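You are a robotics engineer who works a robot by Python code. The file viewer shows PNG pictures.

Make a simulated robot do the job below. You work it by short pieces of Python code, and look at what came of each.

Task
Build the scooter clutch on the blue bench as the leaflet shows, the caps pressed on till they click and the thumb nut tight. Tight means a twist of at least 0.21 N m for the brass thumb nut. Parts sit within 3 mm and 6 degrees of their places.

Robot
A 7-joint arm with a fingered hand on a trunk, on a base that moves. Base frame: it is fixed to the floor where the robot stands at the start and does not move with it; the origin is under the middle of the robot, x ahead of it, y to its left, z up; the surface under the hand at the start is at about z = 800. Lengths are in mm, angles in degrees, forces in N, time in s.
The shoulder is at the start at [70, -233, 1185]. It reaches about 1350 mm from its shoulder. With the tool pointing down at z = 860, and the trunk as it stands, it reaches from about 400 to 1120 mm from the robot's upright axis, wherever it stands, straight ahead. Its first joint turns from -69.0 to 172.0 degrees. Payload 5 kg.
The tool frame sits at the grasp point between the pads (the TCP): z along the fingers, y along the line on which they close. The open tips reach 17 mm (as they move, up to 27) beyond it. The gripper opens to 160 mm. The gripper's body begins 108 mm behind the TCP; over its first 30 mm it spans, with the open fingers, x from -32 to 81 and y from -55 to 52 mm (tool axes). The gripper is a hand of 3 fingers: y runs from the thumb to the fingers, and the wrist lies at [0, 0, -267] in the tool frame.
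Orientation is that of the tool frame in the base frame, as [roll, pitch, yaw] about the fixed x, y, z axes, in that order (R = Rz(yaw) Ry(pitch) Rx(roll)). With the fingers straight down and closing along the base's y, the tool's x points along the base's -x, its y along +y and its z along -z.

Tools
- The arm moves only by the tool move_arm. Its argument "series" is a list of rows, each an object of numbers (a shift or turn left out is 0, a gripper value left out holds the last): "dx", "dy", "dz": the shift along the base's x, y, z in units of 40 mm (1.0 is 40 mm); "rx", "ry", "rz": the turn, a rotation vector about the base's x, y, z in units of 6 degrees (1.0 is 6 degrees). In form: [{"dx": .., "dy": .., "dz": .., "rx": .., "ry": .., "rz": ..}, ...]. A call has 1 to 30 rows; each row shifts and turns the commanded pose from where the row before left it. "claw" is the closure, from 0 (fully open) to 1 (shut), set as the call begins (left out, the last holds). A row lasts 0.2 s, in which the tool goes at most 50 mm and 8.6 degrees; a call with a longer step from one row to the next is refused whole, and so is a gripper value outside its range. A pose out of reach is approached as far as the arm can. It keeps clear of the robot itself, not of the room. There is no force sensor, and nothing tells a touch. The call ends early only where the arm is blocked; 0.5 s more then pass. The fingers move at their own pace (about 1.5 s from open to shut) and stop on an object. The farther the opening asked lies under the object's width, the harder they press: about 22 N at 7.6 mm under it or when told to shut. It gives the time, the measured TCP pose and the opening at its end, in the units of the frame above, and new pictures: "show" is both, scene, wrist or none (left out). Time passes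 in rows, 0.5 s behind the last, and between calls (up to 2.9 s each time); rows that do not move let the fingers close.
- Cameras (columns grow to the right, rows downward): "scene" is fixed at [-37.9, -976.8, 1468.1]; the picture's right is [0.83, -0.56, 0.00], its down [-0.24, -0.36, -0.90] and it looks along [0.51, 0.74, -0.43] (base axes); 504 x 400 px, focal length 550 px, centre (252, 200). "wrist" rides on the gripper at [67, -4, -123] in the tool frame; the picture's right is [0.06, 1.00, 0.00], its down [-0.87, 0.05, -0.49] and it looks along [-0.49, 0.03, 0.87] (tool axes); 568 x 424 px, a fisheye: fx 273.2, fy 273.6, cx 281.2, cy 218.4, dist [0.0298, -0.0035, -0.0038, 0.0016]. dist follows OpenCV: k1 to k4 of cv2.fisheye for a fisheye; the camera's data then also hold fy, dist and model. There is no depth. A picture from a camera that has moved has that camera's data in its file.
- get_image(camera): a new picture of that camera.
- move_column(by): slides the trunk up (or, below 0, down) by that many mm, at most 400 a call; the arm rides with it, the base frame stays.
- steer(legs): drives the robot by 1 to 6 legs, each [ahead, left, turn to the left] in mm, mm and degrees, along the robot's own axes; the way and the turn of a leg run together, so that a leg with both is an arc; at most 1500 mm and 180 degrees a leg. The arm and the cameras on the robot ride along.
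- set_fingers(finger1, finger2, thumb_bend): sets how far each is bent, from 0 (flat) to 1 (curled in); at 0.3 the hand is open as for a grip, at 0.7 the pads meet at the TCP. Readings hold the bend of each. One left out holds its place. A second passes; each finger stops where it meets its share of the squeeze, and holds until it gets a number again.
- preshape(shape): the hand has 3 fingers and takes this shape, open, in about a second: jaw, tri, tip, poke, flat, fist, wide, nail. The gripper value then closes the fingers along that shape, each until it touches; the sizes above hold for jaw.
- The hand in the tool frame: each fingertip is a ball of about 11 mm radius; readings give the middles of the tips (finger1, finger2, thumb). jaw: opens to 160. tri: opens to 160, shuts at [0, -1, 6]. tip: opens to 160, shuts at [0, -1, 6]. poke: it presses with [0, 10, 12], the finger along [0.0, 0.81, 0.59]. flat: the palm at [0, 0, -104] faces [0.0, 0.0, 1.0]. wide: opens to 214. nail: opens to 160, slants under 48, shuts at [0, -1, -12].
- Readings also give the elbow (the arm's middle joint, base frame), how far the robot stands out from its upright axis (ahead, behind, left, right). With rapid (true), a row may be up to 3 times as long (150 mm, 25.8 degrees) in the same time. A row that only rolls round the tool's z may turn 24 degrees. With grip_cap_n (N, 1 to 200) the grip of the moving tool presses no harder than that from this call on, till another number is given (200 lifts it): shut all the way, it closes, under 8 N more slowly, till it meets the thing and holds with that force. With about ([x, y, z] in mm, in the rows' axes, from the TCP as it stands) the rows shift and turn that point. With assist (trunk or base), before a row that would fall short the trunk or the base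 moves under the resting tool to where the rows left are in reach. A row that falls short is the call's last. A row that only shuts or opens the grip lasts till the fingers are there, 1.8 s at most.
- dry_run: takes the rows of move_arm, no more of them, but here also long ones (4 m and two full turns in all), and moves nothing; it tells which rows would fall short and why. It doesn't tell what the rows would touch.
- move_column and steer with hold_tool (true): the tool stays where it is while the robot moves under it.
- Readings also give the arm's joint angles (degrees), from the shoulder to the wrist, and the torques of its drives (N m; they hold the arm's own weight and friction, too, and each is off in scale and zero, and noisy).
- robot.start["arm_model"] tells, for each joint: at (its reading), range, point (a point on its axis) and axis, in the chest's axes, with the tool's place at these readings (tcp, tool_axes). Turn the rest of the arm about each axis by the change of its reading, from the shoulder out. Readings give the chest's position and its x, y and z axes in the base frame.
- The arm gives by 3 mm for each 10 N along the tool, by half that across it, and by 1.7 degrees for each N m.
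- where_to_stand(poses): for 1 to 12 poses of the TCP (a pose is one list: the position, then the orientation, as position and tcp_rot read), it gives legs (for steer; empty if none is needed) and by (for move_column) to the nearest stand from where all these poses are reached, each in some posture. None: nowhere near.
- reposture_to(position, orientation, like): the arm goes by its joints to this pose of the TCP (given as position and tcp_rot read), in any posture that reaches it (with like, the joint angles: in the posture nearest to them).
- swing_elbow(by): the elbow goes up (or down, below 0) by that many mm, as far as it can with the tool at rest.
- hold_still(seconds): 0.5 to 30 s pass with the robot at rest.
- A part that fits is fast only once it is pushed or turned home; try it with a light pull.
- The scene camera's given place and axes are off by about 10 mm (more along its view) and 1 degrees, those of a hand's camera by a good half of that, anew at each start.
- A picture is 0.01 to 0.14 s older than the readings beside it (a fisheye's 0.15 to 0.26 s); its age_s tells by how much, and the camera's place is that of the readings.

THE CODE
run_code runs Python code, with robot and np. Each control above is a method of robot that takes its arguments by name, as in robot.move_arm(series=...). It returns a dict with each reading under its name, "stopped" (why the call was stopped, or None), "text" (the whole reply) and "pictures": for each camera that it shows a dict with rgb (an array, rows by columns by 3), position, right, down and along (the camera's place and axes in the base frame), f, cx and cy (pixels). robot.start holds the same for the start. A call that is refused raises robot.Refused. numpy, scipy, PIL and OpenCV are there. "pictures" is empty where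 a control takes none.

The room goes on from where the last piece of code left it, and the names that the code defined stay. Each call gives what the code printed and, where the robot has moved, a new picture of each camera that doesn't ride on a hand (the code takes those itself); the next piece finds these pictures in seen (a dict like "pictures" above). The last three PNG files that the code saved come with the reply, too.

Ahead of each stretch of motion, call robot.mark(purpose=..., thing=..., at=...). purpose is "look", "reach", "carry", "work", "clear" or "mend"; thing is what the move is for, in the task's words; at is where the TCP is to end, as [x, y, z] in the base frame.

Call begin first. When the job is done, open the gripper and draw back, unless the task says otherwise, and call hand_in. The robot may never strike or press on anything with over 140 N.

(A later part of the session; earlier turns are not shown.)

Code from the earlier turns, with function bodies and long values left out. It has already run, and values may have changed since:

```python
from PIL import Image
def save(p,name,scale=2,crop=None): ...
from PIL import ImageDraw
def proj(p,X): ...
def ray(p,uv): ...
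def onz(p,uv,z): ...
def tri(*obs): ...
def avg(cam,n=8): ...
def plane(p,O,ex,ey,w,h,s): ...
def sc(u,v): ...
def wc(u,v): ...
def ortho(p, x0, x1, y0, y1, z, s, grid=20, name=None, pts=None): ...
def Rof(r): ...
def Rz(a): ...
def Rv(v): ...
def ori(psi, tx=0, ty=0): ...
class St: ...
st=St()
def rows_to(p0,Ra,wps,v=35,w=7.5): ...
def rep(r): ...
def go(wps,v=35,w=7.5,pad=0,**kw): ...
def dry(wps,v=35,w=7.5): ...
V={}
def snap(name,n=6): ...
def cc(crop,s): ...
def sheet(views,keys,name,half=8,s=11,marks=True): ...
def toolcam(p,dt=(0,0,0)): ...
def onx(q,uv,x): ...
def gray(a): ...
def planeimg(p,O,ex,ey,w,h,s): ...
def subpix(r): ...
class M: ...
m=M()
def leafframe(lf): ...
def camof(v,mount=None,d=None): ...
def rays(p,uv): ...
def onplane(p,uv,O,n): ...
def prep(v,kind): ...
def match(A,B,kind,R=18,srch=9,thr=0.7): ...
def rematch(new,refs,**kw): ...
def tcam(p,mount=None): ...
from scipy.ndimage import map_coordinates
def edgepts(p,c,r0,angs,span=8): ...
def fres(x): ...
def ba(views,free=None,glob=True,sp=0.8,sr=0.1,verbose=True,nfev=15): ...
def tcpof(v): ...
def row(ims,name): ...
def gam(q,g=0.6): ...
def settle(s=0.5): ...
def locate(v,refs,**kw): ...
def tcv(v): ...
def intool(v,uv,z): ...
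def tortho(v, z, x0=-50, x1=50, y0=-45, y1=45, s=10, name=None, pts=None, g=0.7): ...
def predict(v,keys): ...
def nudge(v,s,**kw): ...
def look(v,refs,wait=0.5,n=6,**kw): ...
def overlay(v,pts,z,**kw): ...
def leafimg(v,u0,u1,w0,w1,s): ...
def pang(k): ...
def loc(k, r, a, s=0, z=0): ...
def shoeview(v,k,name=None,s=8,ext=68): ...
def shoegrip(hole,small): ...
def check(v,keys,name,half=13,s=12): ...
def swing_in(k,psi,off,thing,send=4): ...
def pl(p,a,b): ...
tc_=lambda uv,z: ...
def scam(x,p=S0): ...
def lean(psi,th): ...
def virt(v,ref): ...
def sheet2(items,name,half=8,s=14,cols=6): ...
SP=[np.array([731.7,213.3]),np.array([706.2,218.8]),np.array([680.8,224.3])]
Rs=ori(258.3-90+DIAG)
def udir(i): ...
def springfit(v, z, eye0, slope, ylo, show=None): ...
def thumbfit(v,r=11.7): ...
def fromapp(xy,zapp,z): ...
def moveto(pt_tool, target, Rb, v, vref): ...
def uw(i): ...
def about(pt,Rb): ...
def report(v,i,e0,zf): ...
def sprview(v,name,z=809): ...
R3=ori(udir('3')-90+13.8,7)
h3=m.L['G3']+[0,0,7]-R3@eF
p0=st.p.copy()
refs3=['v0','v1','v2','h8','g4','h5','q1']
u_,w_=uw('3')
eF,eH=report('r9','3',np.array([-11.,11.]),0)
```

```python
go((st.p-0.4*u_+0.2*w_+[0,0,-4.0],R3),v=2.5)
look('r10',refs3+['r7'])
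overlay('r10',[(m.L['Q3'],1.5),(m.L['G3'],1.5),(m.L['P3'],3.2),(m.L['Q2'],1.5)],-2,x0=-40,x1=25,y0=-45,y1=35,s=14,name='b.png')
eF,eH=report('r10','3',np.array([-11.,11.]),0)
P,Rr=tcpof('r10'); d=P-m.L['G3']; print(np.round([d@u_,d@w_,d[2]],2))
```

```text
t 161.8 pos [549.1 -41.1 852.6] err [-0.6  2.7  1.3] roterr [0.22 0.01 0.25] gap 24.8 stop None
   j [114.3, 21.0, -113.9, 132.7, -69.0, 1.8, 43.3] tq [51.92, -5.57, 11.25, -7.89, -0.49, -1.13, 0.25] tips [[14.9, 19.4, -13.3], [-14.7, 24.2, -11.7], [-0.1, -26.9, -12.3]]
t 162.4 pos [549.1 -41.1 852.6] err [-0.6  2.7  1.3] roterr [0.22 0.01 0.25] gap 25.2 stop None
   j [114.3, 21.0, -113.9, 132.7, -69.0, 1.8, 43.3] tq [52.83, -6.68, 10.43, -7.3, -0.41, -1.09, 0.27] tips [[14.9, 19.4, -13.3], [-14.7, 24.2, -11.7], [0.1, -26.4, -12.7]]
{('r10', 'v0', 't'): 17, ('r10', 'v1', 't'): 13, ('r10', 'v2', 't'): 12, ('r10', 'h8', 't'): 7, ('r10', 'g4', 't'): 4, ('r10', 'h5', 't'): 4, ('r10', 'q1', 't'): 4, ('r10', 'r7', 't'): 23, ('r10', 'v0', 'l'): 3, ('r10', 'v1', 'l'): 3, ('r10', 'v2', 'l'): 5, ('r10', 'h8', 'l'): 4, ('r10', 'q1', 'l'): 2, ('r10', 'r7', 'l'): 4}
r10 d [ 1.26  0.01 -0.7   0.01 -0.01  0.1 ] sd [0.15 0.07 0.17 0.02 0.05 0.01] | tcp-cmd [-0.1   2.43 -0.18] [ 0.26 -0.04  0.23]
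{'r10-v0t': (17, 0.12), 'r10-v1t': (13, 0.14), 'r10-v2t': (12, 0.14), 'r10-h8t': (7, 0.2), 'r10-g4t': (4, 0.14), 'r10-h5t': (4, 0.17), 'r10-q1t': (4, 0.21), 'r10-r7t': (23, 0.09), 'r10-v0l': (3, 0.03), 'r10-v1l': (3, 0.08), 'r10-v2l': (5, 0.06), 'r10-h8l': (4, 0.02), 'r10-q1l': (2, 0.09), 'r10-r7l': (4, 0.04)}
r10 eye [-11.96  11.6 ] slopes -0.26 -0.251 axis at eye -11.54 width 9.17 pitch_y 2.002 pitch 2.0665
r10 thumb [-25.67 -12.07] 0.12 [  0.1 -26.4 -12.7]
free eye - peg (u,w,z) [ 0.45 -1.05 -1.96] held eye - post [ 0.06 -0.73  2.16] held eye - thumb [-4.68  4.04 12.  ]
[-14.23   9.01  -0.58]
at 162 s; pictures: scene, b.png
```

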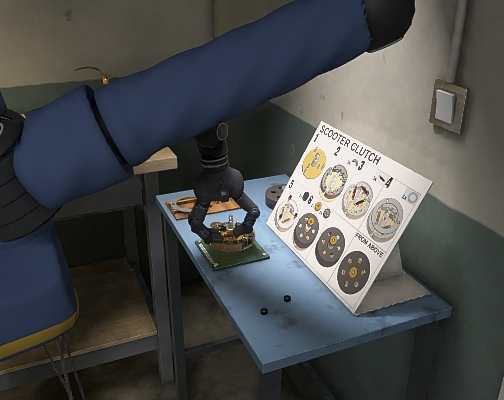

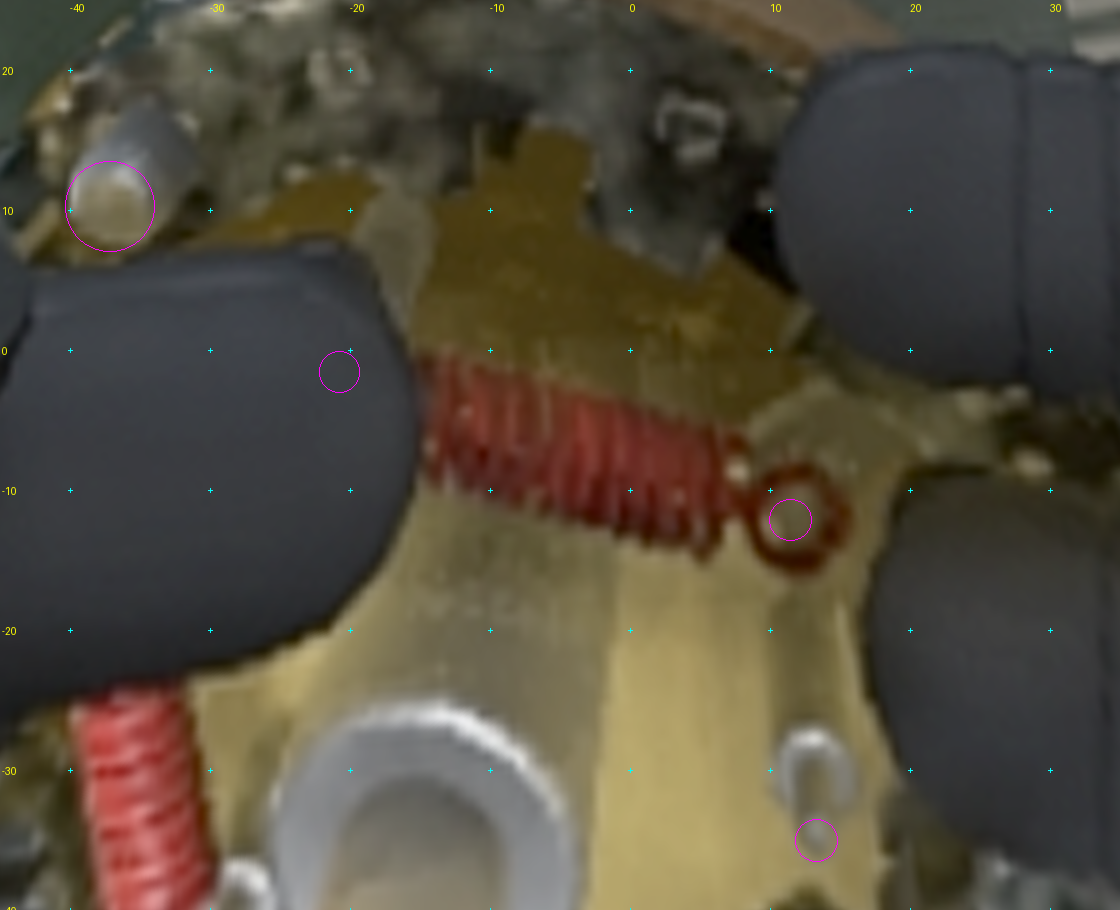

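```python
ims=[]
for v in ['q6','r7','r10']:
    c=camof(v); im=ortho(gam(c),585,612,-52,2,846.6,12,10); d=ImageDraw.Draw(im)
    for k in ['Q1','G1']:
        for X,r,col in ((np.r_[m.L[k][:2],846.6],3.95,(0,255,0)),(onz(c,proj(c,m.L[k]),846.6),0.7,(255,0,255))):
            u,w=(2-X[1])*12,(612-X[0])*12; d.ellipse([u-r*12,w-r*12,u+r*12,w+r*12],outline=col)
    ims.append(im); print(v,c['position'].round(1))
W,H=ims[0].size; o=Image.new('RGB',(W,H*3))
for i,im in enumerate(ims): o.paste(im,(0,i*H))
o.save('a.png')
row([tortho(v,-2,x0=-24,x1=6,y0=-22,y1=22,s=12) for v in ['r7','r9','r10']],'b.png')
row([tortho(v,-2,x0=-24,x1=6,y0=-22,y1=22,s=12) for v in ['q2','q3','q4']],'c.png')
```

```text
q6 [672.3 -28.8 971.8]
r7 [511.2 -96.3 978.7]
r10 [512.8 -99.4 970.6]
at 162 s; pictures: a.png, b.png, c.png
```

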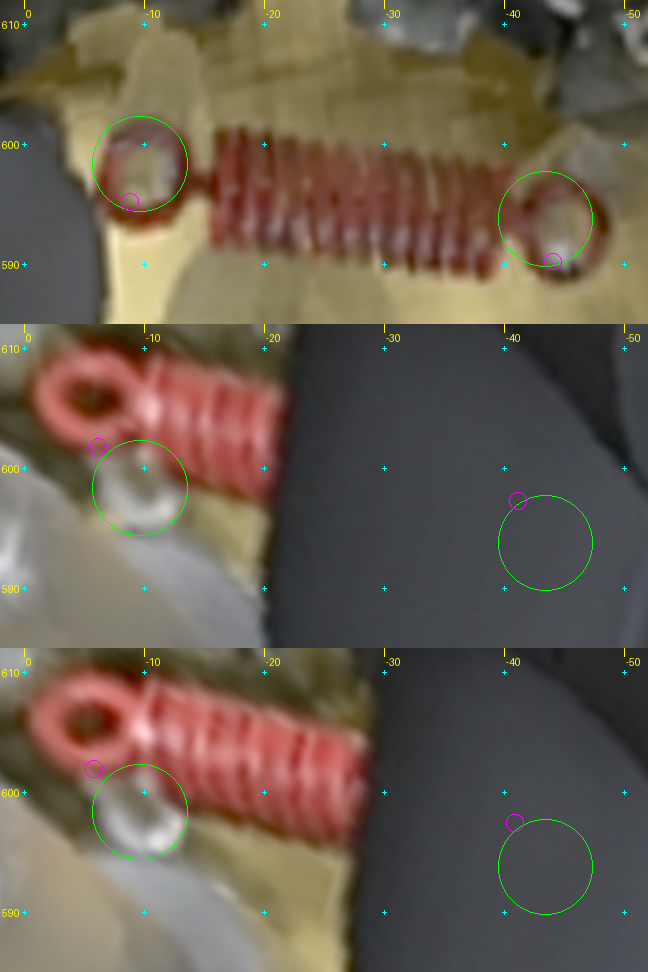

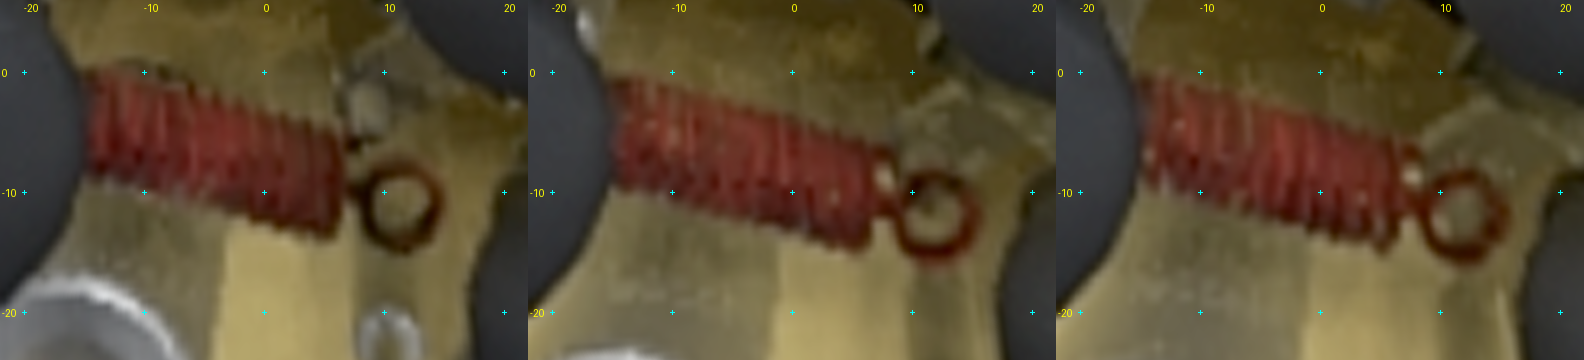

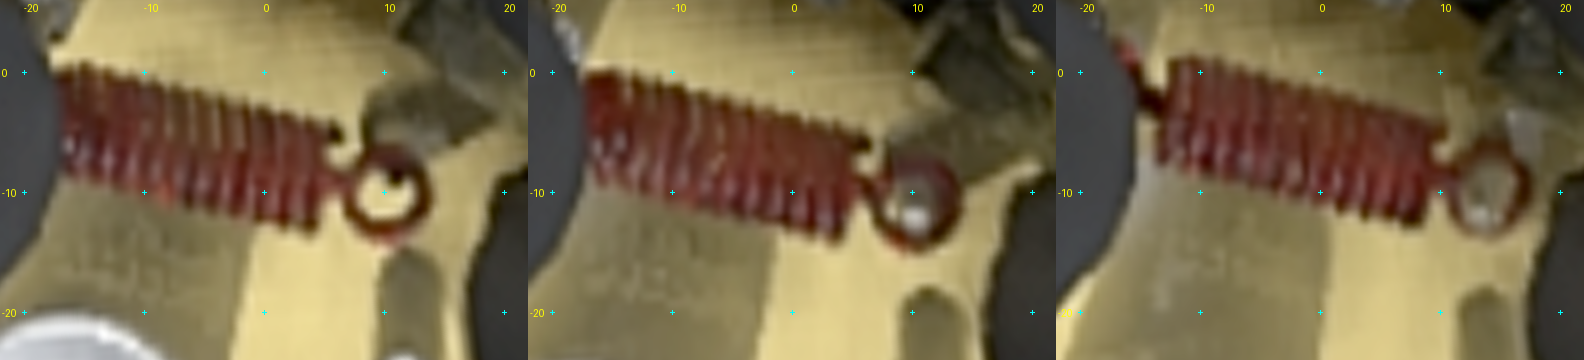

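```python
from scipy.optimize import minimize
def redimg(p):
    a=p['rgb'].astype(float); return (a[...,0]-a[...,1])/(a[...,0]+a[...,1]+20)
def sampw(v,X,im=None):
    c=camof(v); uv=proj(c,X); return map_coordinates(redimg(V[v]) if im is None else im,[uv[...,1],uv[...,0]],order=3,mode='nearest')
print(proj(camof('q6'),np.array([[600,-10,850.],[601,-10,850]])))
def ringfit(vs,X0,ax,free_r=False,arc=125,fixz=False):
    # eye centre in 3D; ax = unit vector from the coil to the eye
    n=np.cross([0,0,1],ax); n/=np.linalg.norm(n); an=np.radians(np.arange(-arc,arc+1,6.)); D=np.cos(an)[:,None]*ax+np.sin(an)[:,None]*n
    ims={v:redimg(V[v]) for v in vs}
    def f(x):
        X=np.r_[x[:2],X0[2]] if fixz else x[:3]; r=x[-1] if free_r else 3.15
        return sum(-np.mean(sampw(v,X+r*D,ims[v]))+0.5*np.mean(sampw(v,X+(r-1.6)*D,ims[v]))+0.5*np.mean(sampw(v,X+(r+1.6)*D,ims[v])) for v in vs)
    x0=np.r_[X0[:2] if fixz else X0,[3.15] if free_r else []]
    return minimize(f,x0,method='Nelder-Mead',options=dict(xatol=0.01,fatol=1e-7,initial_simplex=np.vstack([x0,x0+0.3*np.eye(len(x0))]))).x
ax=np.array([7.7,34.5,6]); ax/=np.linalg.norm(ax)
for vs in (['q6','r7'],['q6','r8'],['q6','r9'],['q6','r10']):
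    X=ringfit(vs,np.array([601.3,-10.5,853.2]),ax,True); d=X[:3]-m.L['Q1']; print(vs,X.round(2),np.round([d@uw('1')[0],d@uw('1')[1],d[2]],2))
for z in (846.5,847.5,848.5):
    X=ringfit(['q6'],onz(camof('q6'),proj(camof('q6'),np.array([593.2,-44.9,846.6])),z),-ax,True,fixz=True); print(z,X.round(2))
us=np.array([np.cos(np.radians(258.3)),np.sin(np.radians(258.3)),0])
for s,vs in ((SP[1],['p1','p2','r1','r2','n1']),(SP[2],['p1','p8','r1','r2','n1','r7'])):
    E=[ringfit(vs,np.r_[s,809]+sg*17.3*us,sg*us,True) for sg in(1,-1)]; print(np.round(E,2),np.linalg.norm(E[0][:3]-E[1][:3]))
```

```text
[[245.51752234 215.59493973]
 [245.68179174 213.94035163]]
['q6', 'r7'] [601.4  -11.56 853.43   3.47] [1.47 3.32 1.78]
['q6', 'r8'] [601.32 -11.63 853.21   3.52] [1.55 3.25 1.56]
['q6', 'r9'] [601.25 -11.57 853.14   3.49] [1.51 3.17 1.48]
['q6', 'r10'] [601.25 -11.49 853.12   3.58] [1.43 3.16 1.46]
846.5 [592.66 -44.76   3.53]
847.5 [593.3  -44.64   3.5 ]
848.5 [593.94 -44.51   3.47]
[[703.19 201.99 809.1    3.17]
 [710.11 235.46 808.68   3.17]] 34.17970533657322
[[677.58 207.44 808.82   3.16]
 [685.04 240.95 809.15   3.16]] 34.33124554177199
at 162 s; pictures: none, as the robot has not moved
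```

```python
robot.mark(purpose='carry',thing='spring 2',at=[float(x) for x in st.p])
r=robot.move_arm(series=[{'dx':0.0}]*3,claw=1-35/160,grip_cap_n=3); rep(r)
look('r11',refs3+['r7'])
overlay('r11',[(m.L['Q3'],1.0),(np.r_[m.L['Q3'][:2],845.7],3),(m.L['G3'],1.0),(m.L['P3'],3.2),(m.L['Q2'],1.0)],-2,x0=-40,x1=25,y0=-45,y1=35,s=14,name='b.png')
eF,eH=report('r11','3',np.array([-11.,12.]),0)
P,Rr=tcpof('r11'); d=P-m.L['G3']; print(np.round([d@u_,d@w_,d[2]],2))
```

```text
t 163.6 pos [549.5 -41.2 853. ] err [-0.2  2.6  1.7] roterr [ 0.36  0.05 -0.05] gap 36.0 stop None
   j [114.3, 21.1, -113.8, 132.6, -69.0, 1.9, 43.3] tq [51.94, -6.9, 11.62, -6.71, -0.21, -0.67, 0.24] tips [[15.1, 26.4, -12.1], [-14.9, 28.7, -11.9], [0.4, -30.0, -12.7]]
t 164.1 pos [548.2 -41.7 853.1] err [-1.5  2.1  1.8] roterr [ 0.45  0.01 -0.05] gap 35.2 stop None
   j [114.3, 21.2, -113.8, 132.6, -69.0, 1.9, 43.2] tq [51.44, -6.71, 10.96, -5.83, -0.02, -0.52, 0.27] tips [[15.1, 26.4, -12.1], [-15.1, 28.9, -11.0], [0.4, -30.0, -12.7]]
{('r11', 'v0', 't'): 17, ('r11', 'v1', 't'): 14, ('r11', 'v2', 't'): 13, ('r11', 'h8', 't'): 9, ('r11', 'g4', 't'): 7, ('r11', 'h5', 't'): 5, ('r11', 'q1', 't'): 10, ('r11', 'r7', 't'): 24, ('r11', 'v0', 'l'): 4, ('r11', 'v1', 'l'): 3, ('r11', 'v2', 'l'): 5, ('r11', 'h8', 'l'): 4, ('r11', 'q1', 'l'): 2, ('r11', 'r7', 'l'): 5}
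r11 d [ 0.88 -0.56  0.07  0.   -0.09  0.04] sd [0.15 0.06 0.16 0.02 0.05 0.01] | tcp-cmd [0.09 2.39 0.92] [0.38 0.1  0.17]
{'r11-v0t': (17, 0.11), 'r11-v1t': (14, 0.13), 'r11-v2t': (13, 0.11), 'r11-h8t': (9, 0.21), 'r11-g4t': (7, 0.2), 'r11-h5t': (5, 0.22), 'r11-q1t': (10, 0.16), 'r11-r7t': (24, 0.07), 'r11-v0l': (4, 0.05), 'r11-v1l': (3, 0.1), 'r11-v2l': (5, 0.06), 'r11-h8l': (4, 0.03), 'r11-q1l': (2, 0.09), 'r11-r7l': (5, 0.05)}
r11 eye [-9.79 12.8 ] slopes -0.244 -0.246 axis at eye -9.62 width 8.95 pitch_y 1.998 pitch 2.0571
r11 thumb [-28.79 -11.83] 0.16 [  0.4 -30.  -12.7]
free eye - peg (u,w,z) [ 0.91  1.28 -0.96] held eye - post [0.55 1.13 2.82] held eye - thumb [-2.98  8.32 12.  ]
[-14.41   8.92   0.52]
at 165 s; pictures: scene, b.png
```

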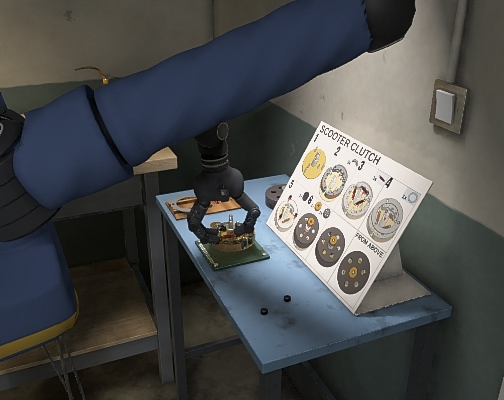

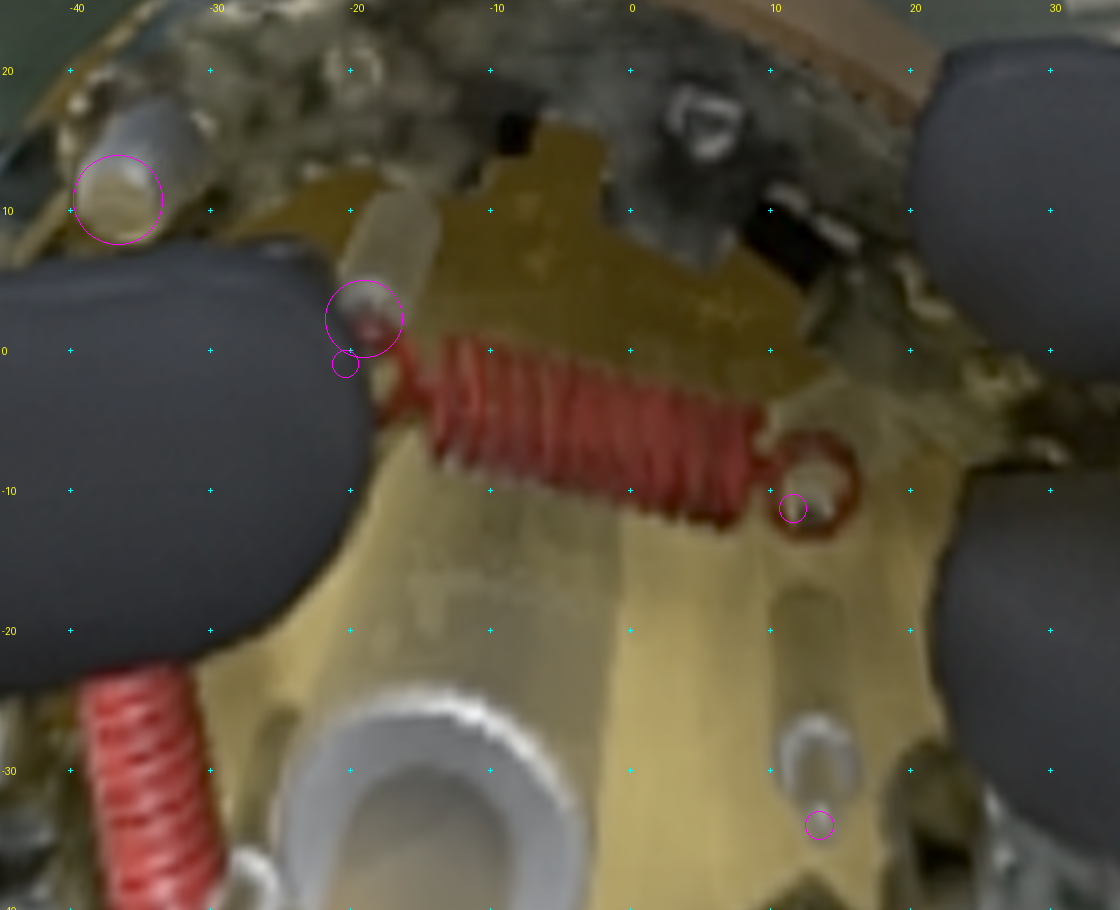

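```python
P,Rr=tcpof('r11')
eHt=fromapp(np.array([-1.5,-19.5]),-2,-0.8); Xe=P+Rr@eHt; d=Xe-m.L['Q3']; print('eye',eHt.round(2),Xe.round(2),np.round([d@u_,d@w_,d[2]],2),m.L['Q3'],m.L['G3'])
Rn=ori(udir('3')-90+13.8+2.0,2.0)
tgt=Xe-1.9*w_-0.3*u_+[0,0,-3.3]
pn=moveto(eHt,tgt,Rn,0,'r9'); print(pn-st.p)
P9,R9=tcpof('r9'); Ra=R9@V['r9']['cR'].T@Rn; Pa=pn+(P9-V['r9']['cp'])
for k in ['S','P2','P3','Q3','G3','Q2']: print(k,(Rr.T@(m.L[k]-P)).round(1),(Ra.T@(m.L[k]-Pa)).round(1))
for t in ([15,26.4,1],[-15,28.8,1],[0,-28.8,1]): print((P+Rr@np.array(t)).round(1),(Pa+Ra@np.array(t)).round(1))
```

```text
eye [ -2.2  -19.64  -0.8 ] [568.24 -47.7  855.34] [1.27 2.12 3.67] [570.56328412 -46.85979531 851.6640838 ] [544.2 -25.4 851.7]
[1.62241551 1.36810724 0.23976145]
S [-29.7 -17.6 -41.6] [-28.1 -14.5 -44.6]
P2 [-28.6  32.8  -8.7] [-28.8  33.   -7.6]
P3 [ 10.1 -36.9  -0.7] [ 12.4 -35.7  -5.5]
Q3 [ -3.9 -20.9   3.1] [ -2.1 -20.6  -0.4]
G3 [-12.1  11.8  -0.8] [-11.5  12.   -1.5]
Q2 [-34.9  13.7  -0.9] [-34.4  13.1  -1.4]
[519.8 -43.9 848.1] [520.7 -44.2 848.6]
[530.4 -15.7 847.9] [530.2 -15.6 848.6]
[575.7 -53.6 854.6] [577.3 -52.1 850.5]
at 165 s; pictures: none, as the robot has not moved
```

```python
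go((pn,Rn),v=2,w=1.2)
look('r12',refs3+['r7'])
overlay('r12',[(m.L['Q3'],1.0),(np.r_[m.L['Q3'][:2],845.7],3),(m.L['G3'],1.0),(m.L['P3'],3.2),(m.L['Q2'],1.0)],-2,x0=-40,x1=25,y0=-45,y1=35,s=14,name='b.png')
eF,eH=report('r12','3',np.array([-10.,13.]),0)
P,Rr=tcpof('r12'); print((P-Pa).round(2))
```

```text
t 166.1 pos [550.7 -39.2 851.7] err [-0.6  3.2  0.2] roterr [0.04 0.09 0.25] gap 34.1 stop None
   j [113.6, 23.2, -113.9, 130.4, -66.9, 6.0, 37.3] tq [51.76, -8.03, 11.83, -6.52, -0.22, -1.07, 0.4] tips [[15.7, 28.0, -11.9], [-15.5, 28.3, -11.2], [0.4, -30.0, -12.7]]
t 166.6 pos [550.7 -39.2 851.2] err [-0.6  3.2 -0.3] roterr [-0.   -0.    0.25] gap 35.7 stop None
   j [113.6, 23.1, -113.9, 130.5, -66.9, 5.9, 37.4] tq [55.12, -9.33, 13.17, -7.09, -0.13, -1.04, 0.24] tips [[15.7, 28.0, -11.9], [-14.6, 28.0, -11.9], [0.4, -30.0, -12.7]]
{('r12', 'v0', 't'): 17, ('r12', 'v1', 't'): 14, ('r12', 'v2', 't'): 13, ('r12', 'h8', 't'): 7, ('r12', 'g4', 't'): 5, ('r12', 'h5', 't'): 5, ('r12', 'q1', 't'): 7, ('r12', 'r7', 't'): 21, ('r12', 'v0', 'l'): 3, ('r12', 'v1', 'l'): 3, ('r12', 'v2', 'l'): 3, ('r12', 'h8', 'l'): 3, ('r12', 'q1', 'l'): 1, ('r12', 'r7', 'l'): 2}
r12 d [ 0.21 -0.11  0.49 -0.04 -0.    0.11] sd [0.17 0.07 0.15 0.02 0.06 0.01] | tcp-cmd [-0.08  2.2  -1.3 ] [-0.06  0.05  0.22]
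{'r12-v0t': (17, 0.13), 'r12-v1t': (14, 0.15), 'r12-v2t': (13, 0.17), 'r12-h8t': (7, 0.26), 'r12-g4t': (5, 0.07), 'r12-h5t': (5, 0.11), 'r12-q1t': (7, 0.17), 'r12-r7t': (21, 0.09), 'r12-v0l': (3, 0.03), 'r12-v1l': (3, 0.05), 'r12-v2l': (3, 0.02), 'r12-h8l': (3, 0.04), 'r12-q1l': (1, 0.08), 'r12-r7l': (2, 0.06)}
r12 eye [-9.05 12.99] slopes -0.212 -0.216 axis at eye -9.01 width 8.86 pitch_y 2.1552 pitch 2.204
r12 thumb [-29.02 -12.51] 0.19 [  0.4 -30.  -12.7]
free eye - peg (u,w,z) [ 0.85  0.81 -1.93] held eye - post [ 0.19 -1.26 -0.2 ] held eye - thumb [-2.78  8.42 12.  ]
[ 0.41  0.49 -0.33]
at 167 s; pictures: scene, b.png
```

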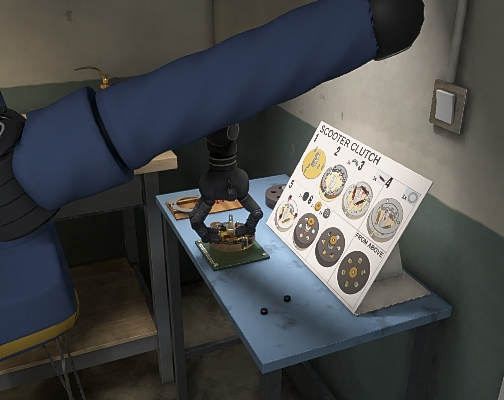

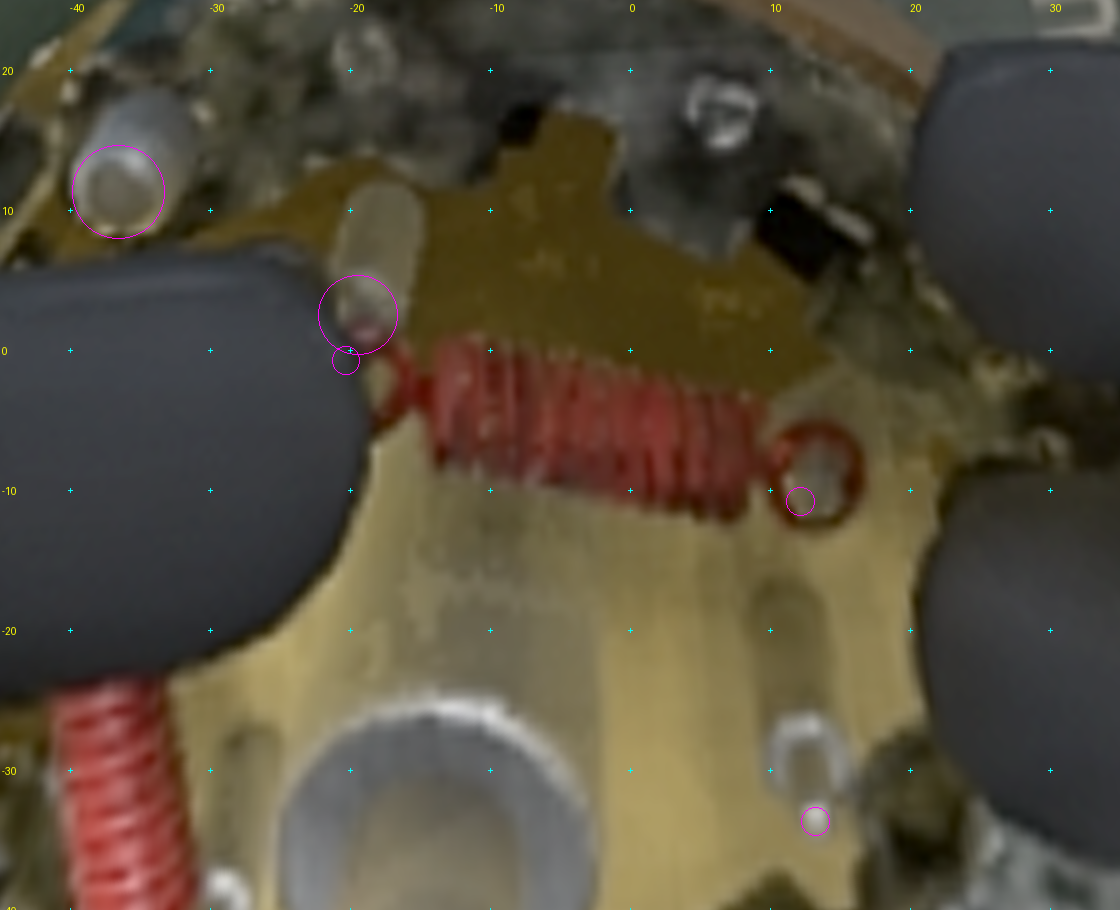

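```python
robot.mark(purpose='clear',thing='spring 2',at=[float(x) for x in st.p])
r=robot.move_arm(series=[{'dx':0.0}]*3,claw=1-44/160,grip_cap_n=3); rep(r)
look('r13',refs3+['r7'])
def seatview(v,i,name=None,z=846.6,s=14):
    c=camof(v); u_,w_=uw(i); Q=m.L['Q'+i]; o=np.r_[Q[:2],z]-10*u_+12*w_
    a=plane(gam(c),o,u_,-w_,56,24,s); im=Image.fromarray(a); d=ImageDraw.Draw(im)
    for k in ['Q'+i,'G'+i]:
        for X,r,col in ((np.r_[m.L[k][:2],z],3.95,(0,255,0)),(onz(c,proj(c,m.L[k]),z),0.7,(255,0,255))):
            u,w=(X-o)@u_*s,-(X-o)@w_*s; d.ellipse([u-r*s,w-r*s,u+r*s,w+r*s],outline=col)
    if name: im.save(name)
    return im
ims=[seatview('r13','3'),seatview('r12','3'),seatview('q6','1')]
W,H=ims[0].size; o=Image.new('RGB',(W,H*3))
for i,im in enumerate(ims): o.paste(im,(0,i*H))
o.save('b.png'); save(V['r13'],'a.png',2)
```

```text
t 167.6 pos [550.7 -39.1 851.2] err [-0.6  3.3 -0.3] roterr [-0.   -0.    0.25] gap 47.0 stop None
   j [113.6, 23.1, -113.9, 130.5, -66.9, 5.9, 37.4] tq [54.95, -7.82, 11.81, -7.25, -0.21, -0.95, 0.35] tips [[14.4, 32.2, -12.2], [-15.5, 32.9, -11.5], [-0.3, -34.3, -13.5]]
t 168.1 pos [550.7 -39.1 851.2] err [-0.6  3.3 -0.3] roterr [-0.   -0.    0.25] gap 47.0 stop None
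   j [113.6, 23.1, -113.9, 130.5, -66.9, 5.9, 37.4] tq [54.41, -6.82, 12.37, -7.78, -0.2, -0.97, 0.28] tips [[14.4, 32.2, -12.2], [-15.5, 32.9, -11.5], [-0.3, -34.3, -13.5]]
{('r13', 'v0', 't'): 21, ('r13', 'v1', 't'): 16, ('r13', 'v2', 't'): 13, ('r13', 'h8', 't'): 9, ('r13', 'g4', 't'): 7, ('r13', 'h5', 't'): 5, ('r13', 'q1', 't'): 10, ('r13', 'r7', 't'): 26, ('r13', 'v0', 'l'): 2, ('r13', 'v1', 'l'): 3, ('r13', 'v2', 'l'): 2, ('r13', 'h8', 'l'): 2, ('r13', 'g4', 'l'): 1, ('r13', 'q1', 'l'): 1, ('r13', 'r7', 'l'): 2}
r13 d [ 0.18 -0.01  0.31 -0.05 -0.    0.12] sd [0.17 0.07 0.14 0.02 0.05 0.01] | tcp-cmd [-0.08  2.28 -1.48] [-0.07  0.03  0.24]
{'r13-v0t': (21, 0.14), 'r13-v1t': (16, 0.17), 'r13-v2t': (13, 0.14), 'r13-h8t': (9, 0.21), 'r13-g4t': (7, 0.11), 'r13-h5t': (5, 0.13), 'r13-q1t': (10, 0.14), 'r13-r7t': (26, 0.08), 'r13-v0l': (2, 0.1), 'r13-v1l': (3, 0.09), 'r13-v2l': (2, 0.05), 'r13-h8l': (2, 0.02), 'r13-g4l': (1, 5.42), 'r13-q1l': (1, 0.12), 'r13-r7l': (2, 0.03)}
at 168 s; pictures: scene, b.png, a.png
```

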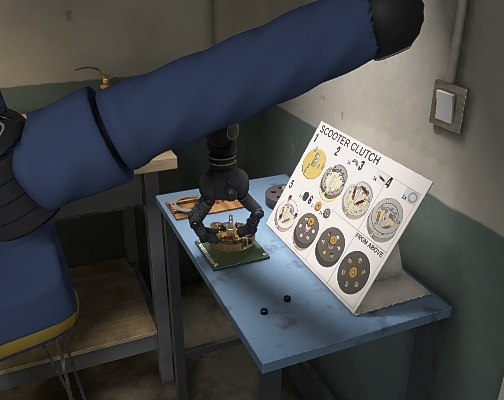

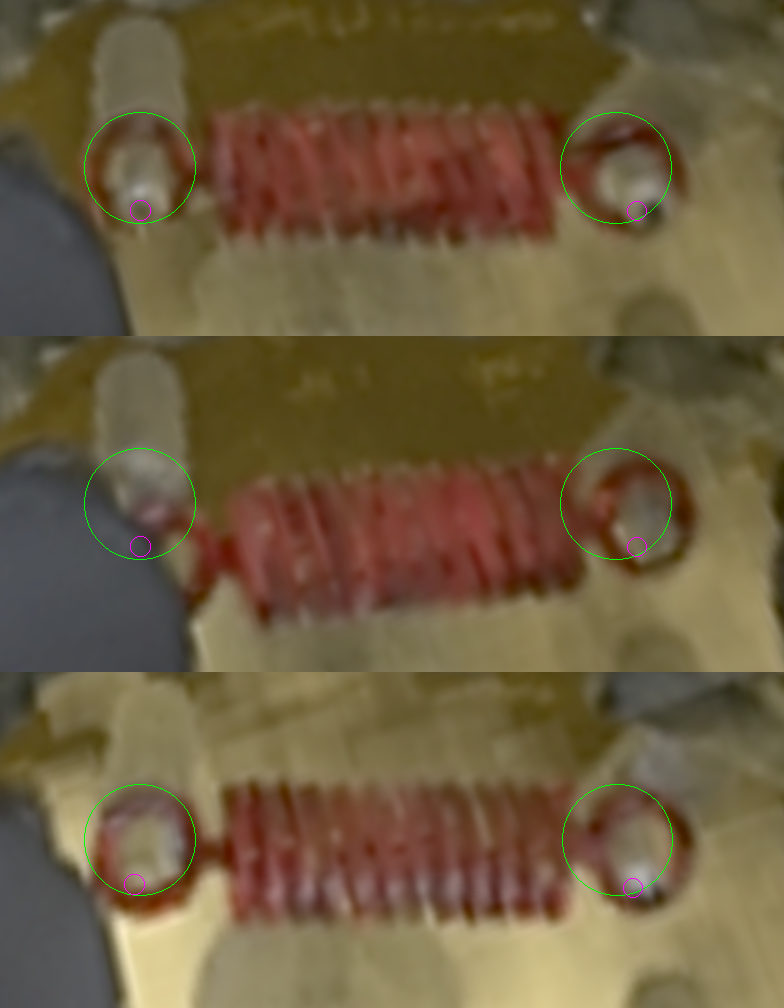

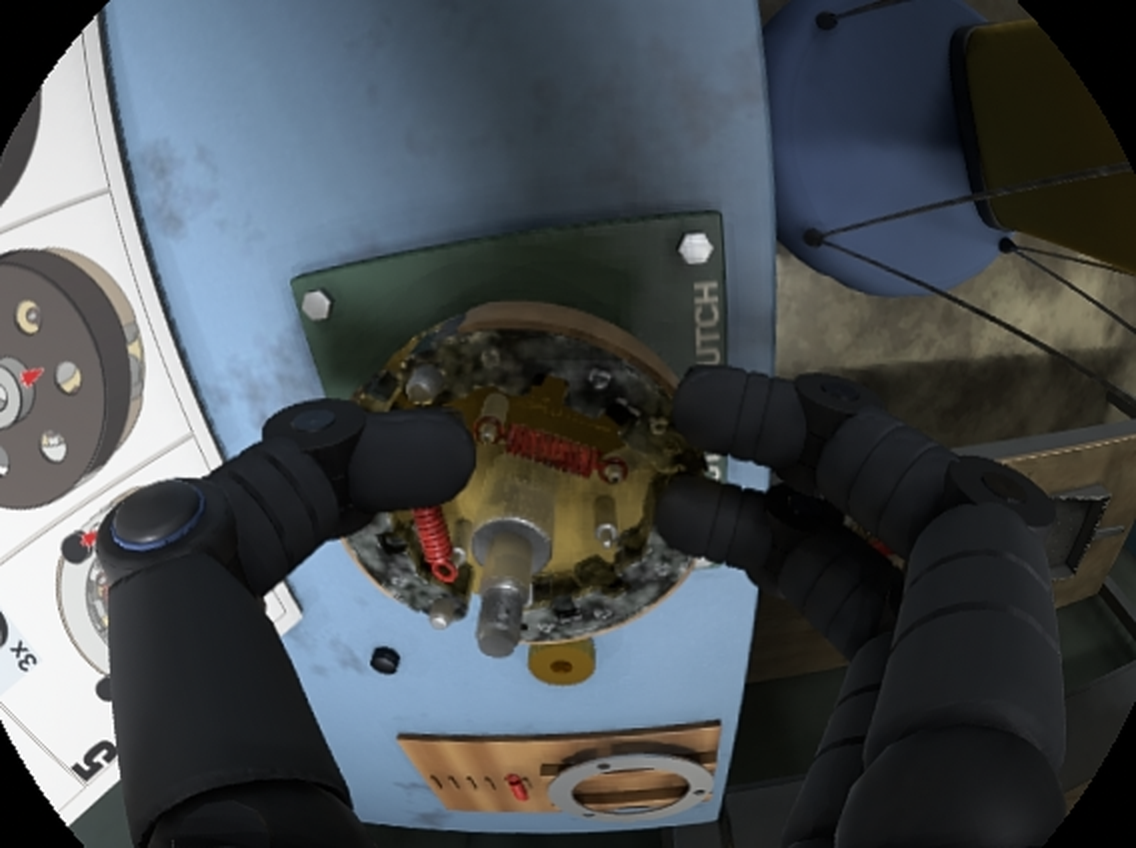

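```python
E1=np.array([601.3,-11.2,853.2]); E2=np.array([593.6,-44.8,847.5]); a1=(E2-E1)/np.linalg.norm(E2-E1)
nrm=np.array([-a1[1],a1[0],0]); nrm/=np.linalg.norm(nrm); print(nrm)
Rm=ori(76,-7); nail=np.array([0,-26,0.7])
cpt=E1+9*a1; print(cpt)
hv=moveto(nail,np.r_[(cpt+nrm*(4.15+5))[:2],856.5],Rm,0,'r13'); print(hv, st.p)
for k in ['S','P1','P2','P3','Q1','G1','Q2','G2']: print(k,(Rm.T@(m.L[k]-hv)).round(1))
robot.mark(purpose='clear',thing='spring 2',at=[float(st.p[0]),float(st.p[1]),872.0])
p0=st.p.copy()
go((p0+[0,0,20],st.R),v=10)
robot.mark(purpose='mend',thing='spring 1',at=[float(x) for x in hv])
go([(np.r_[p0[:2]*0.5+hv[:2]*0.5+np.array([1.5,-1]),878],ori(71,-3)),(np.r_[hv[:2],872],Rm),(hv,Rm)],v=12,w=4)
look('m1',refs3+['r7'])
save(V['m1'],'a.png',2); seatview('m1','1','b.png')
```

```text
[ 0.97473232 -0.22337616  0.        ]
[599.31654822 -19.85506232 851.7317305 ]
[583.3395364  -18.05486174 861.85006739] [551.27510077 -42.43599286 851.5412589 ]
S [  4.3  12.9 -32.6]
P1 [-31.  -21.3   2.1]
P2 [-3.8 53.4 11.3]
P3 [47.8 -7.5  3.8]
Q1 [-11.8 -13.6   8.6]
G1 [ 22.1 -17.3   7.8]
Q2 [-6.1 32.2 14.2]
G2 [-26.1   4.2  10.4]
t 169.0 pos [550.3 -39.4 870.4] err [-1.   3.  -1.1] roterr [-0.   -0.    0.25] gap 47.0 stop None
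   j [115.0, 23.5, -112.7, 130.7, -67.6, 7.9, 37.6] tq [56.08, -6.83, 13.04, -7.96, -0.15, -0.92, 0.16] tips [[14.4, 32.2, -12.2], [-15.5, 32.9, -11.5], [-0.3, -34.3, -13.5]]
t 170.4 pos [580.5 -15.4 860.7] err [-2.8  2.7 -1.2] roterr [0.32 0.03 0.3 ] gap 47.0 stop None
   j [112.5, 23.3, -113.3, 121.4, -64.9, 16.9, 20.3] tq [58.69, -7.06, 15.06, -7.82, 0.11, -0.5, 0.36] tips [[14.4, 32.2, -12.2], [-15.5, 32.9, -11.5], [-0.3, -34.3, -13.5]]
t 170.9 pos [580.7 -15.2 860.9] err [-2.6  2.9 -1. ] roterr [0.22 0.05 0.2 ] gap 47.0 stop None
   j [112.5, 23.3, -113.3, 121.5, -64.9, 16.8, 20.3] tq [59.04, -6.82, 15.83, -8.16, -0.06, -0.73, 0.5] tips [[14.4, 32.2, -12.2], [-15.5, 32.9, -11.5], [-0.3, -34.3, -13.5]]
{('m1', 'v0', 't'): 8, ('m1', 'v1', 't'): 7, ('m1', 'v2', 't'): 7, ('m1', 'h8', 't'): 5, ('m1', 'g4', 't'): 3, ('m1', 'h5', 't'): 2, ('m1', 'q1', 't'): 6, ('m1', 'r7', 't'): 10, ('m1', 'v0', 'l'): 3, ('m1', 'v1', 'l'): 3, ('m1', 'v2', 'l'): 3, ('m1', 'h8', 'l'): 1, ('m1', 'q1', 'l'): 1, ('m1', 'r7', 'l'): 1}
m1 d [ 0.28 -0.73  0.59  0.   -0.05  0.13] sd [0.19 0.1  0.08 0.03 0.05 0.02] | tcp-cmd [-2.39  2.25 -1.53] [0.26 0.07 0.32]
{'m1-v0t': (8, 0.07), 'm1-v1t': (7, 0.14), 'm1-v2t': (7, 0.14), 'm1-h8t': (5, 0.2), 'm1-g4t': (3, 0.2), 'm1-h5t': (2, 0.18), 'm1-q1t': (6, 0.24), 'm1-r7t': (10, 0.13), 'm1-v0l': (3, 0.03), 'm1-v1l': (3, 0.08), 'm1-v2l': (3, 0.03), 'm1-h8l': (1, 0.05), 'm1-q1l': (1, 0.15), 'm1-r7l': (1, 0.06)}
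at 171 s; pictures: scene, a.png, b.png
```

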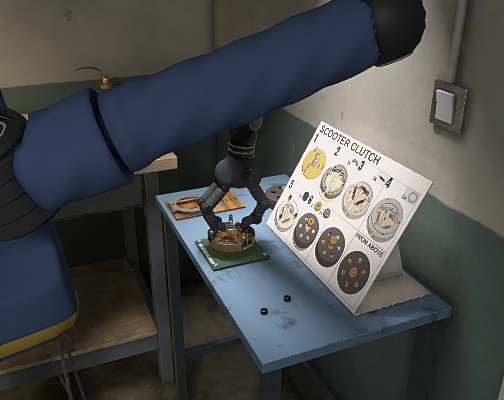

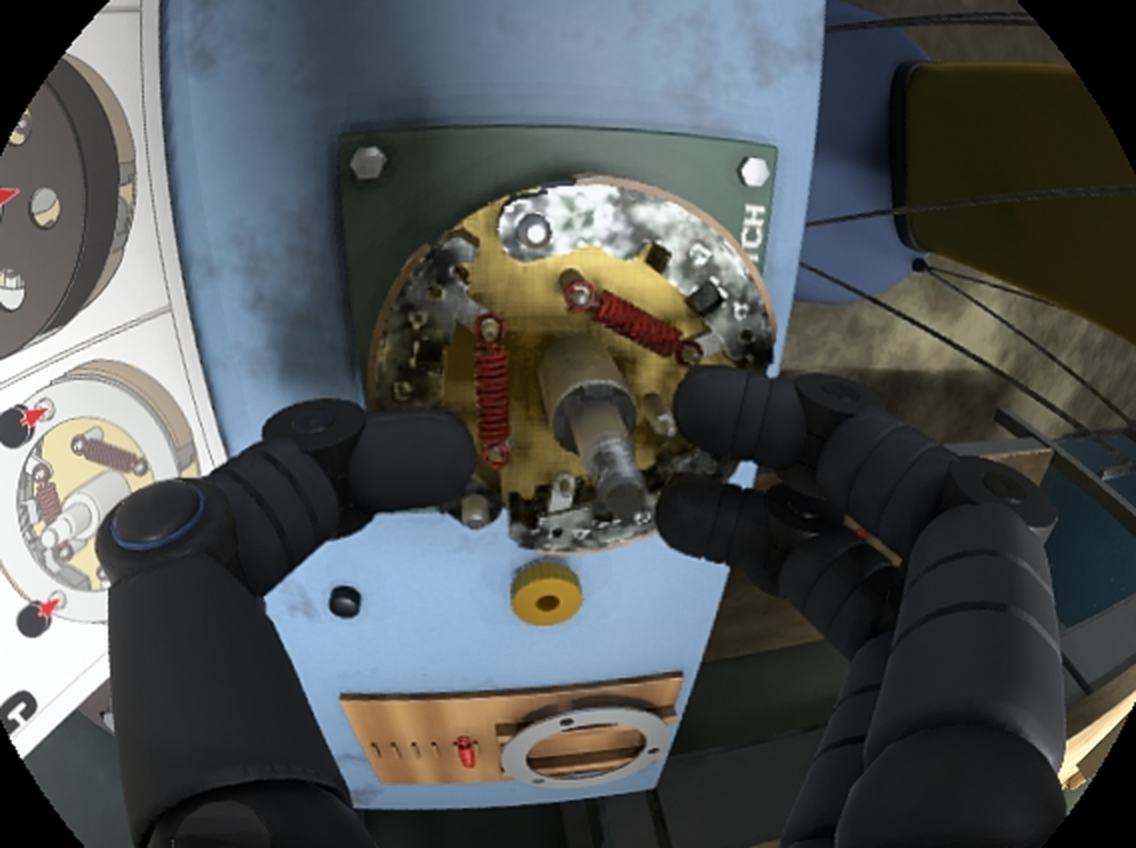

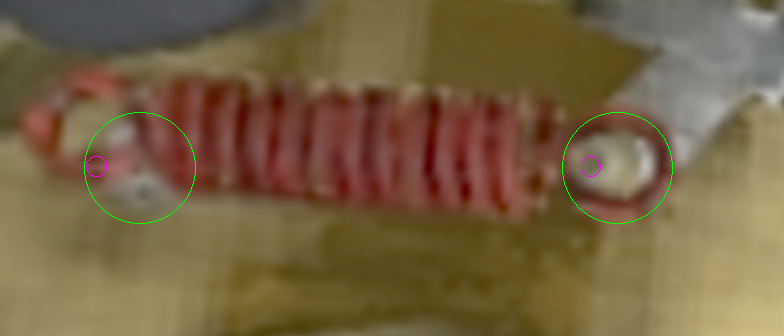

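```python
P,Rr=tcpof('m1'); N=P+Rr@nail; print(N,(N-cpt)@nrm-4.15)
dz=852.4-N[2]
pd=-nrm*np.cos(np.radians(10))-a1*np.sin(np.radians(10)); pd[2]=0
p0=st.p.copy()
go((p0+[0,0,dz],Rm),v=3)
go((p0+[0,0,dz]+6.0*pd,Rm),v=1.5)
look('m2',refs3+['r7','m1'])
P,Rr=tcpof('m2'); N=P+Rr@nail; print(N,(N-cpt)@nrm-4.15)
save(V['m2'],'a.png',2); seatview('m2','1','b.png')
```

```text
[605.93600986 -21.87409007 856.39876825] 2.7532058560607986
t 171.8 pos [581.3 -16.5 856.3] err [-2.   1.6 -1.6] roterr [ 0.19 -0.05  0.2 ] gap 47.0 stop None
   j [112.2, 23.3, -113.5, 121.3, -64.8, 16.4, 20.2] tq [58.7, -5.29, 14.58, -7.76, -0.04, -0.72, 0.27] tips [[14.4, 32.2, -12.2], [-15.5, 32.9, -11.5], [-0.3, -34.3, -13.5]]
t 172.9 pos [577.6 -13.  856.4] err [-0.2  2.7 -1.5] roterr [ 0.19 -0.05  0.3 ] gap 47.0 stop None
   j [112.1, 23.1, -113.3, 121.7, -64.9, 16.3, 20.8] tq [57.36, -6.8, 16.03, -8.88, -0.16, -0.58, 0.07] tips [[14.4, 32.2, -12.2], [-15.5, 32.9, -11.5], [-0.3, -34.3, -13.5]]
t 173.4 pos [577.6 -13.  856.3] err [-0.2  2.7 -1.6] roterr [0.22 0.05 0.2 ] gap 47.0 stop None
   j [112.1, 23.1, -113.3, 121.7, -64.9, 16.3, 20.8] tq [57.26, -6.37, 15.02, -8.83, -0.12, -0.71, 0.35] tips [[14.4, 32.2, -12.2], [-15.5, 32.9, -11.5], [-0.3, -34.3, -13.5]]
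{('m2', 'v0', 't'): 6, ('m2', 'v1', 't'): 7, ('m2', 'v2', 't'): 6, ('m2', 'h8', 't'): 4, ('m2', 'g4', 't'): 3, ('m2', 'h5', 't'): 2, ('m2', 'q1', 't'): 5, ('m2', 'r7', 't'): 8, ('m2', 'm1', 't'): 12, ('m2', 'v0', 'l'): 2, ('m2', 'v1', 'l'): 3, ('m2', 'v2', 'l'): 3, ('m2', 'm1', 'l'): 3}
m2 d [ 1.06  1.15 -0.61 -0.   -0.06  0.03] sd [0.17 0.1  0.07 0.03 0.05 0.02] | tcp-cmd [ 0.4   2.29 -1.73] [0.26 0.08 0.32]
{'m2-v0t': (6, 0.12), 'm2-v1t': (7, 0.14), 'm2-v2t': (6, 0.17), 'm2-h8t': (4, 0.21), 'm2-g4t': (3, 0.21), 'm2-h5t': (2, 0.16), 'm2-q1t': (5, 0.19), 'm2-r7t': (8, 0.11), 'm2-m1t': (12, 0.1), 'm2-v0l': (2, 0.02), 'm2-v1l': (3, 0.09), 'm2-v2l': (3, 0.09), 'm2-m1l': (3, 0.08)}
[603.19050882 -19.51414506 852.18913329] -0.45007818692749835
at 173 s; pictures: scene, a.png, b.png
```

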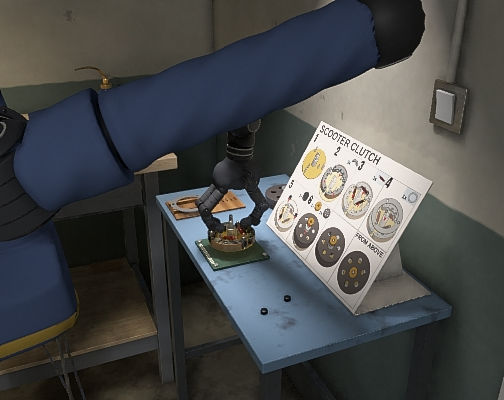

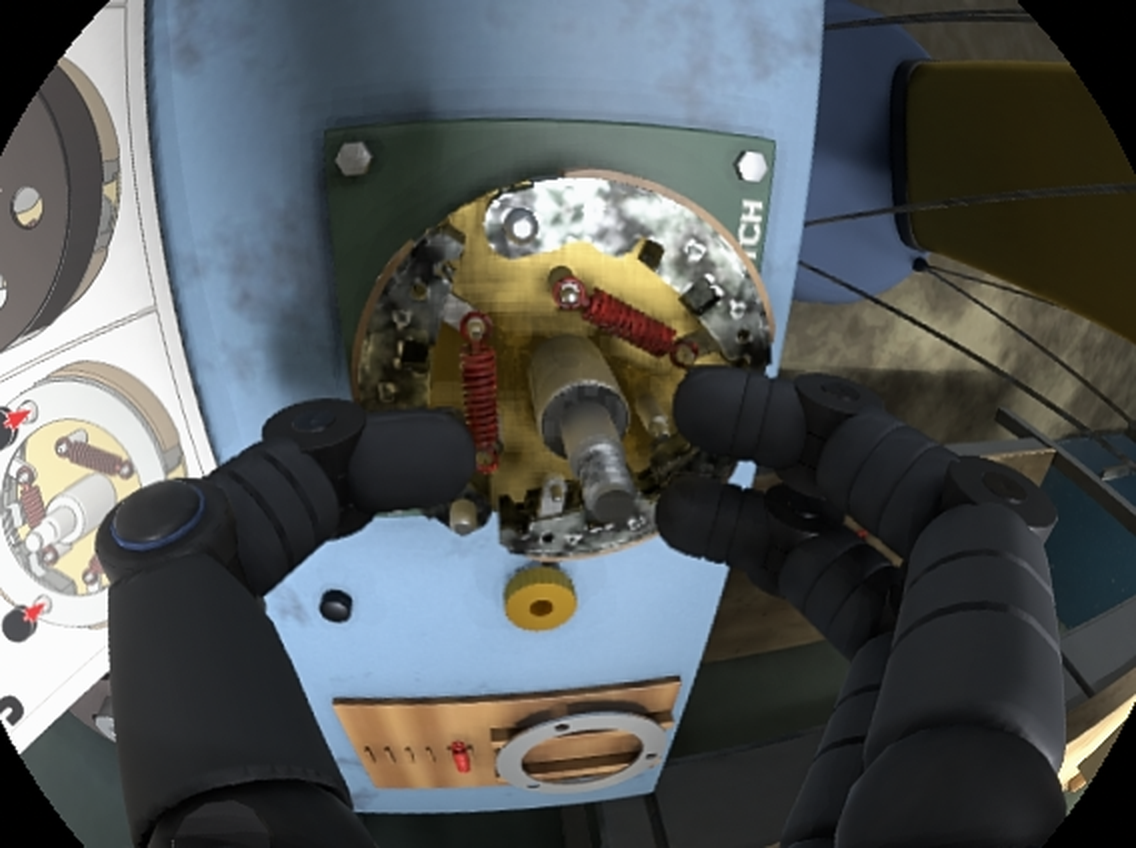

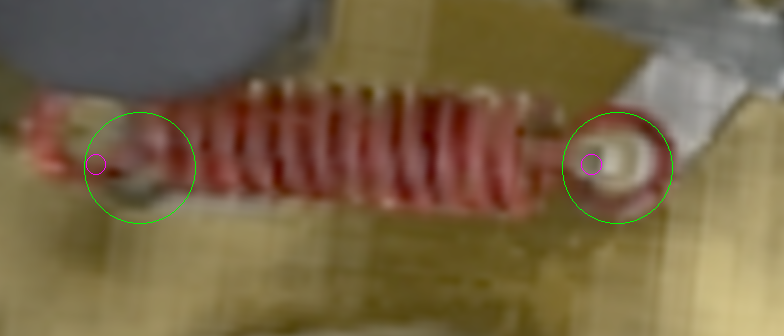

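```python
go((st.p+3.5*pd,Rm),v=1.2)
look('m3',refs3+['r7','m1'])
P,Rr=tcpof('m3'); N=P+Rr@nail; print(N,(N-cpt)@nrm-4.15)
save(V['m3'],'a.png',2); seatview('m3','1','b.png')
```

```text
t 174.4 pos [572.3 -11.1 856.4] err [-2.3  3.3 -1.5] roterr [ 0.19 -0.05  0.2 ] gap 47.0 stop None
   j [112.1, 22.9, -113.0, 122.1, -64.9, 16.1, 21.4] tq [58.15, -5.62, 14.01, -8.25, -0.04, -0.3, 0.18] tips [[14.4, 32.2, -12.2], [-15.5, 32.9, -11.5], [-0.3, -34.3, -13.5]]
t 174.9 pos [572.3 -11.2 856.4] err [-2.3  3.2 -1.5] roterr [0.22 0.05 0.2 ] gap 47.0 stop None
   j [112.1, 22.9, -113.0, 122.1, -64.9, 16.2, 21.4] tq [57.81, -6.28, 12.96, -7.45, -0.24, -0.52, 0.14] tips [[14.4, 32.2, -12.2], [-15.5, 32.9, -11.5], [-0.3, -34.3, -13.5]]
{('m3', 'v0', 't'): 6, ('m3', 'v1', 't'): 9, ('m3', 'v2', 't'): 10, ('m3', 'h8', 't'): 3, ('m3', 'g4', 't'): 4, ('m3', 'h5', 't'): 3, ('m3', 'q1', 't'): 5, ('m3', 'r7', 't'): 10, ('m3', 'm1', 't'): 10, ('m3', 'v0', 'l'): 3, ('m3', 'v1', 'l'): 3, ('m3', 'v2', 'l'): 3, ('m3', 'm1', 'l'): 1}
m3 d [ 0.45  0.02 -0.51 -0.09 -0.05  0.14] sd [0.18 0.1  0.08 0.03 0.05 0.02] | tcp-cmd [-0.96  3.11 -1.34] [0.26 0.04 0.29]
{'m3-v0t': (6, 0.08), 'm3-v1t': (9, 0.12), 'm3-v2t': (10, 0.22), 'm3-h8t': (3, 0.2), 'm3-g4t': (4, 0.17), 'm3-h5t': (3, 0.14), 'm3-q1t': (5, 0.22), 'm3-r7t': (10, 0.14), 'm3-m1t': (10, 0.09), 'm3-v0l': (3, 0.04), 'm3-v1l': (3, 0.08), 'm3-v2l': (3, 0.08), 'm3-m1l': (1, 0.04)}
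[598.60678979 -17.35287982 852.60523437] -5.40075239207622
at 175 s; pictures: scene, a.png, b.png
```

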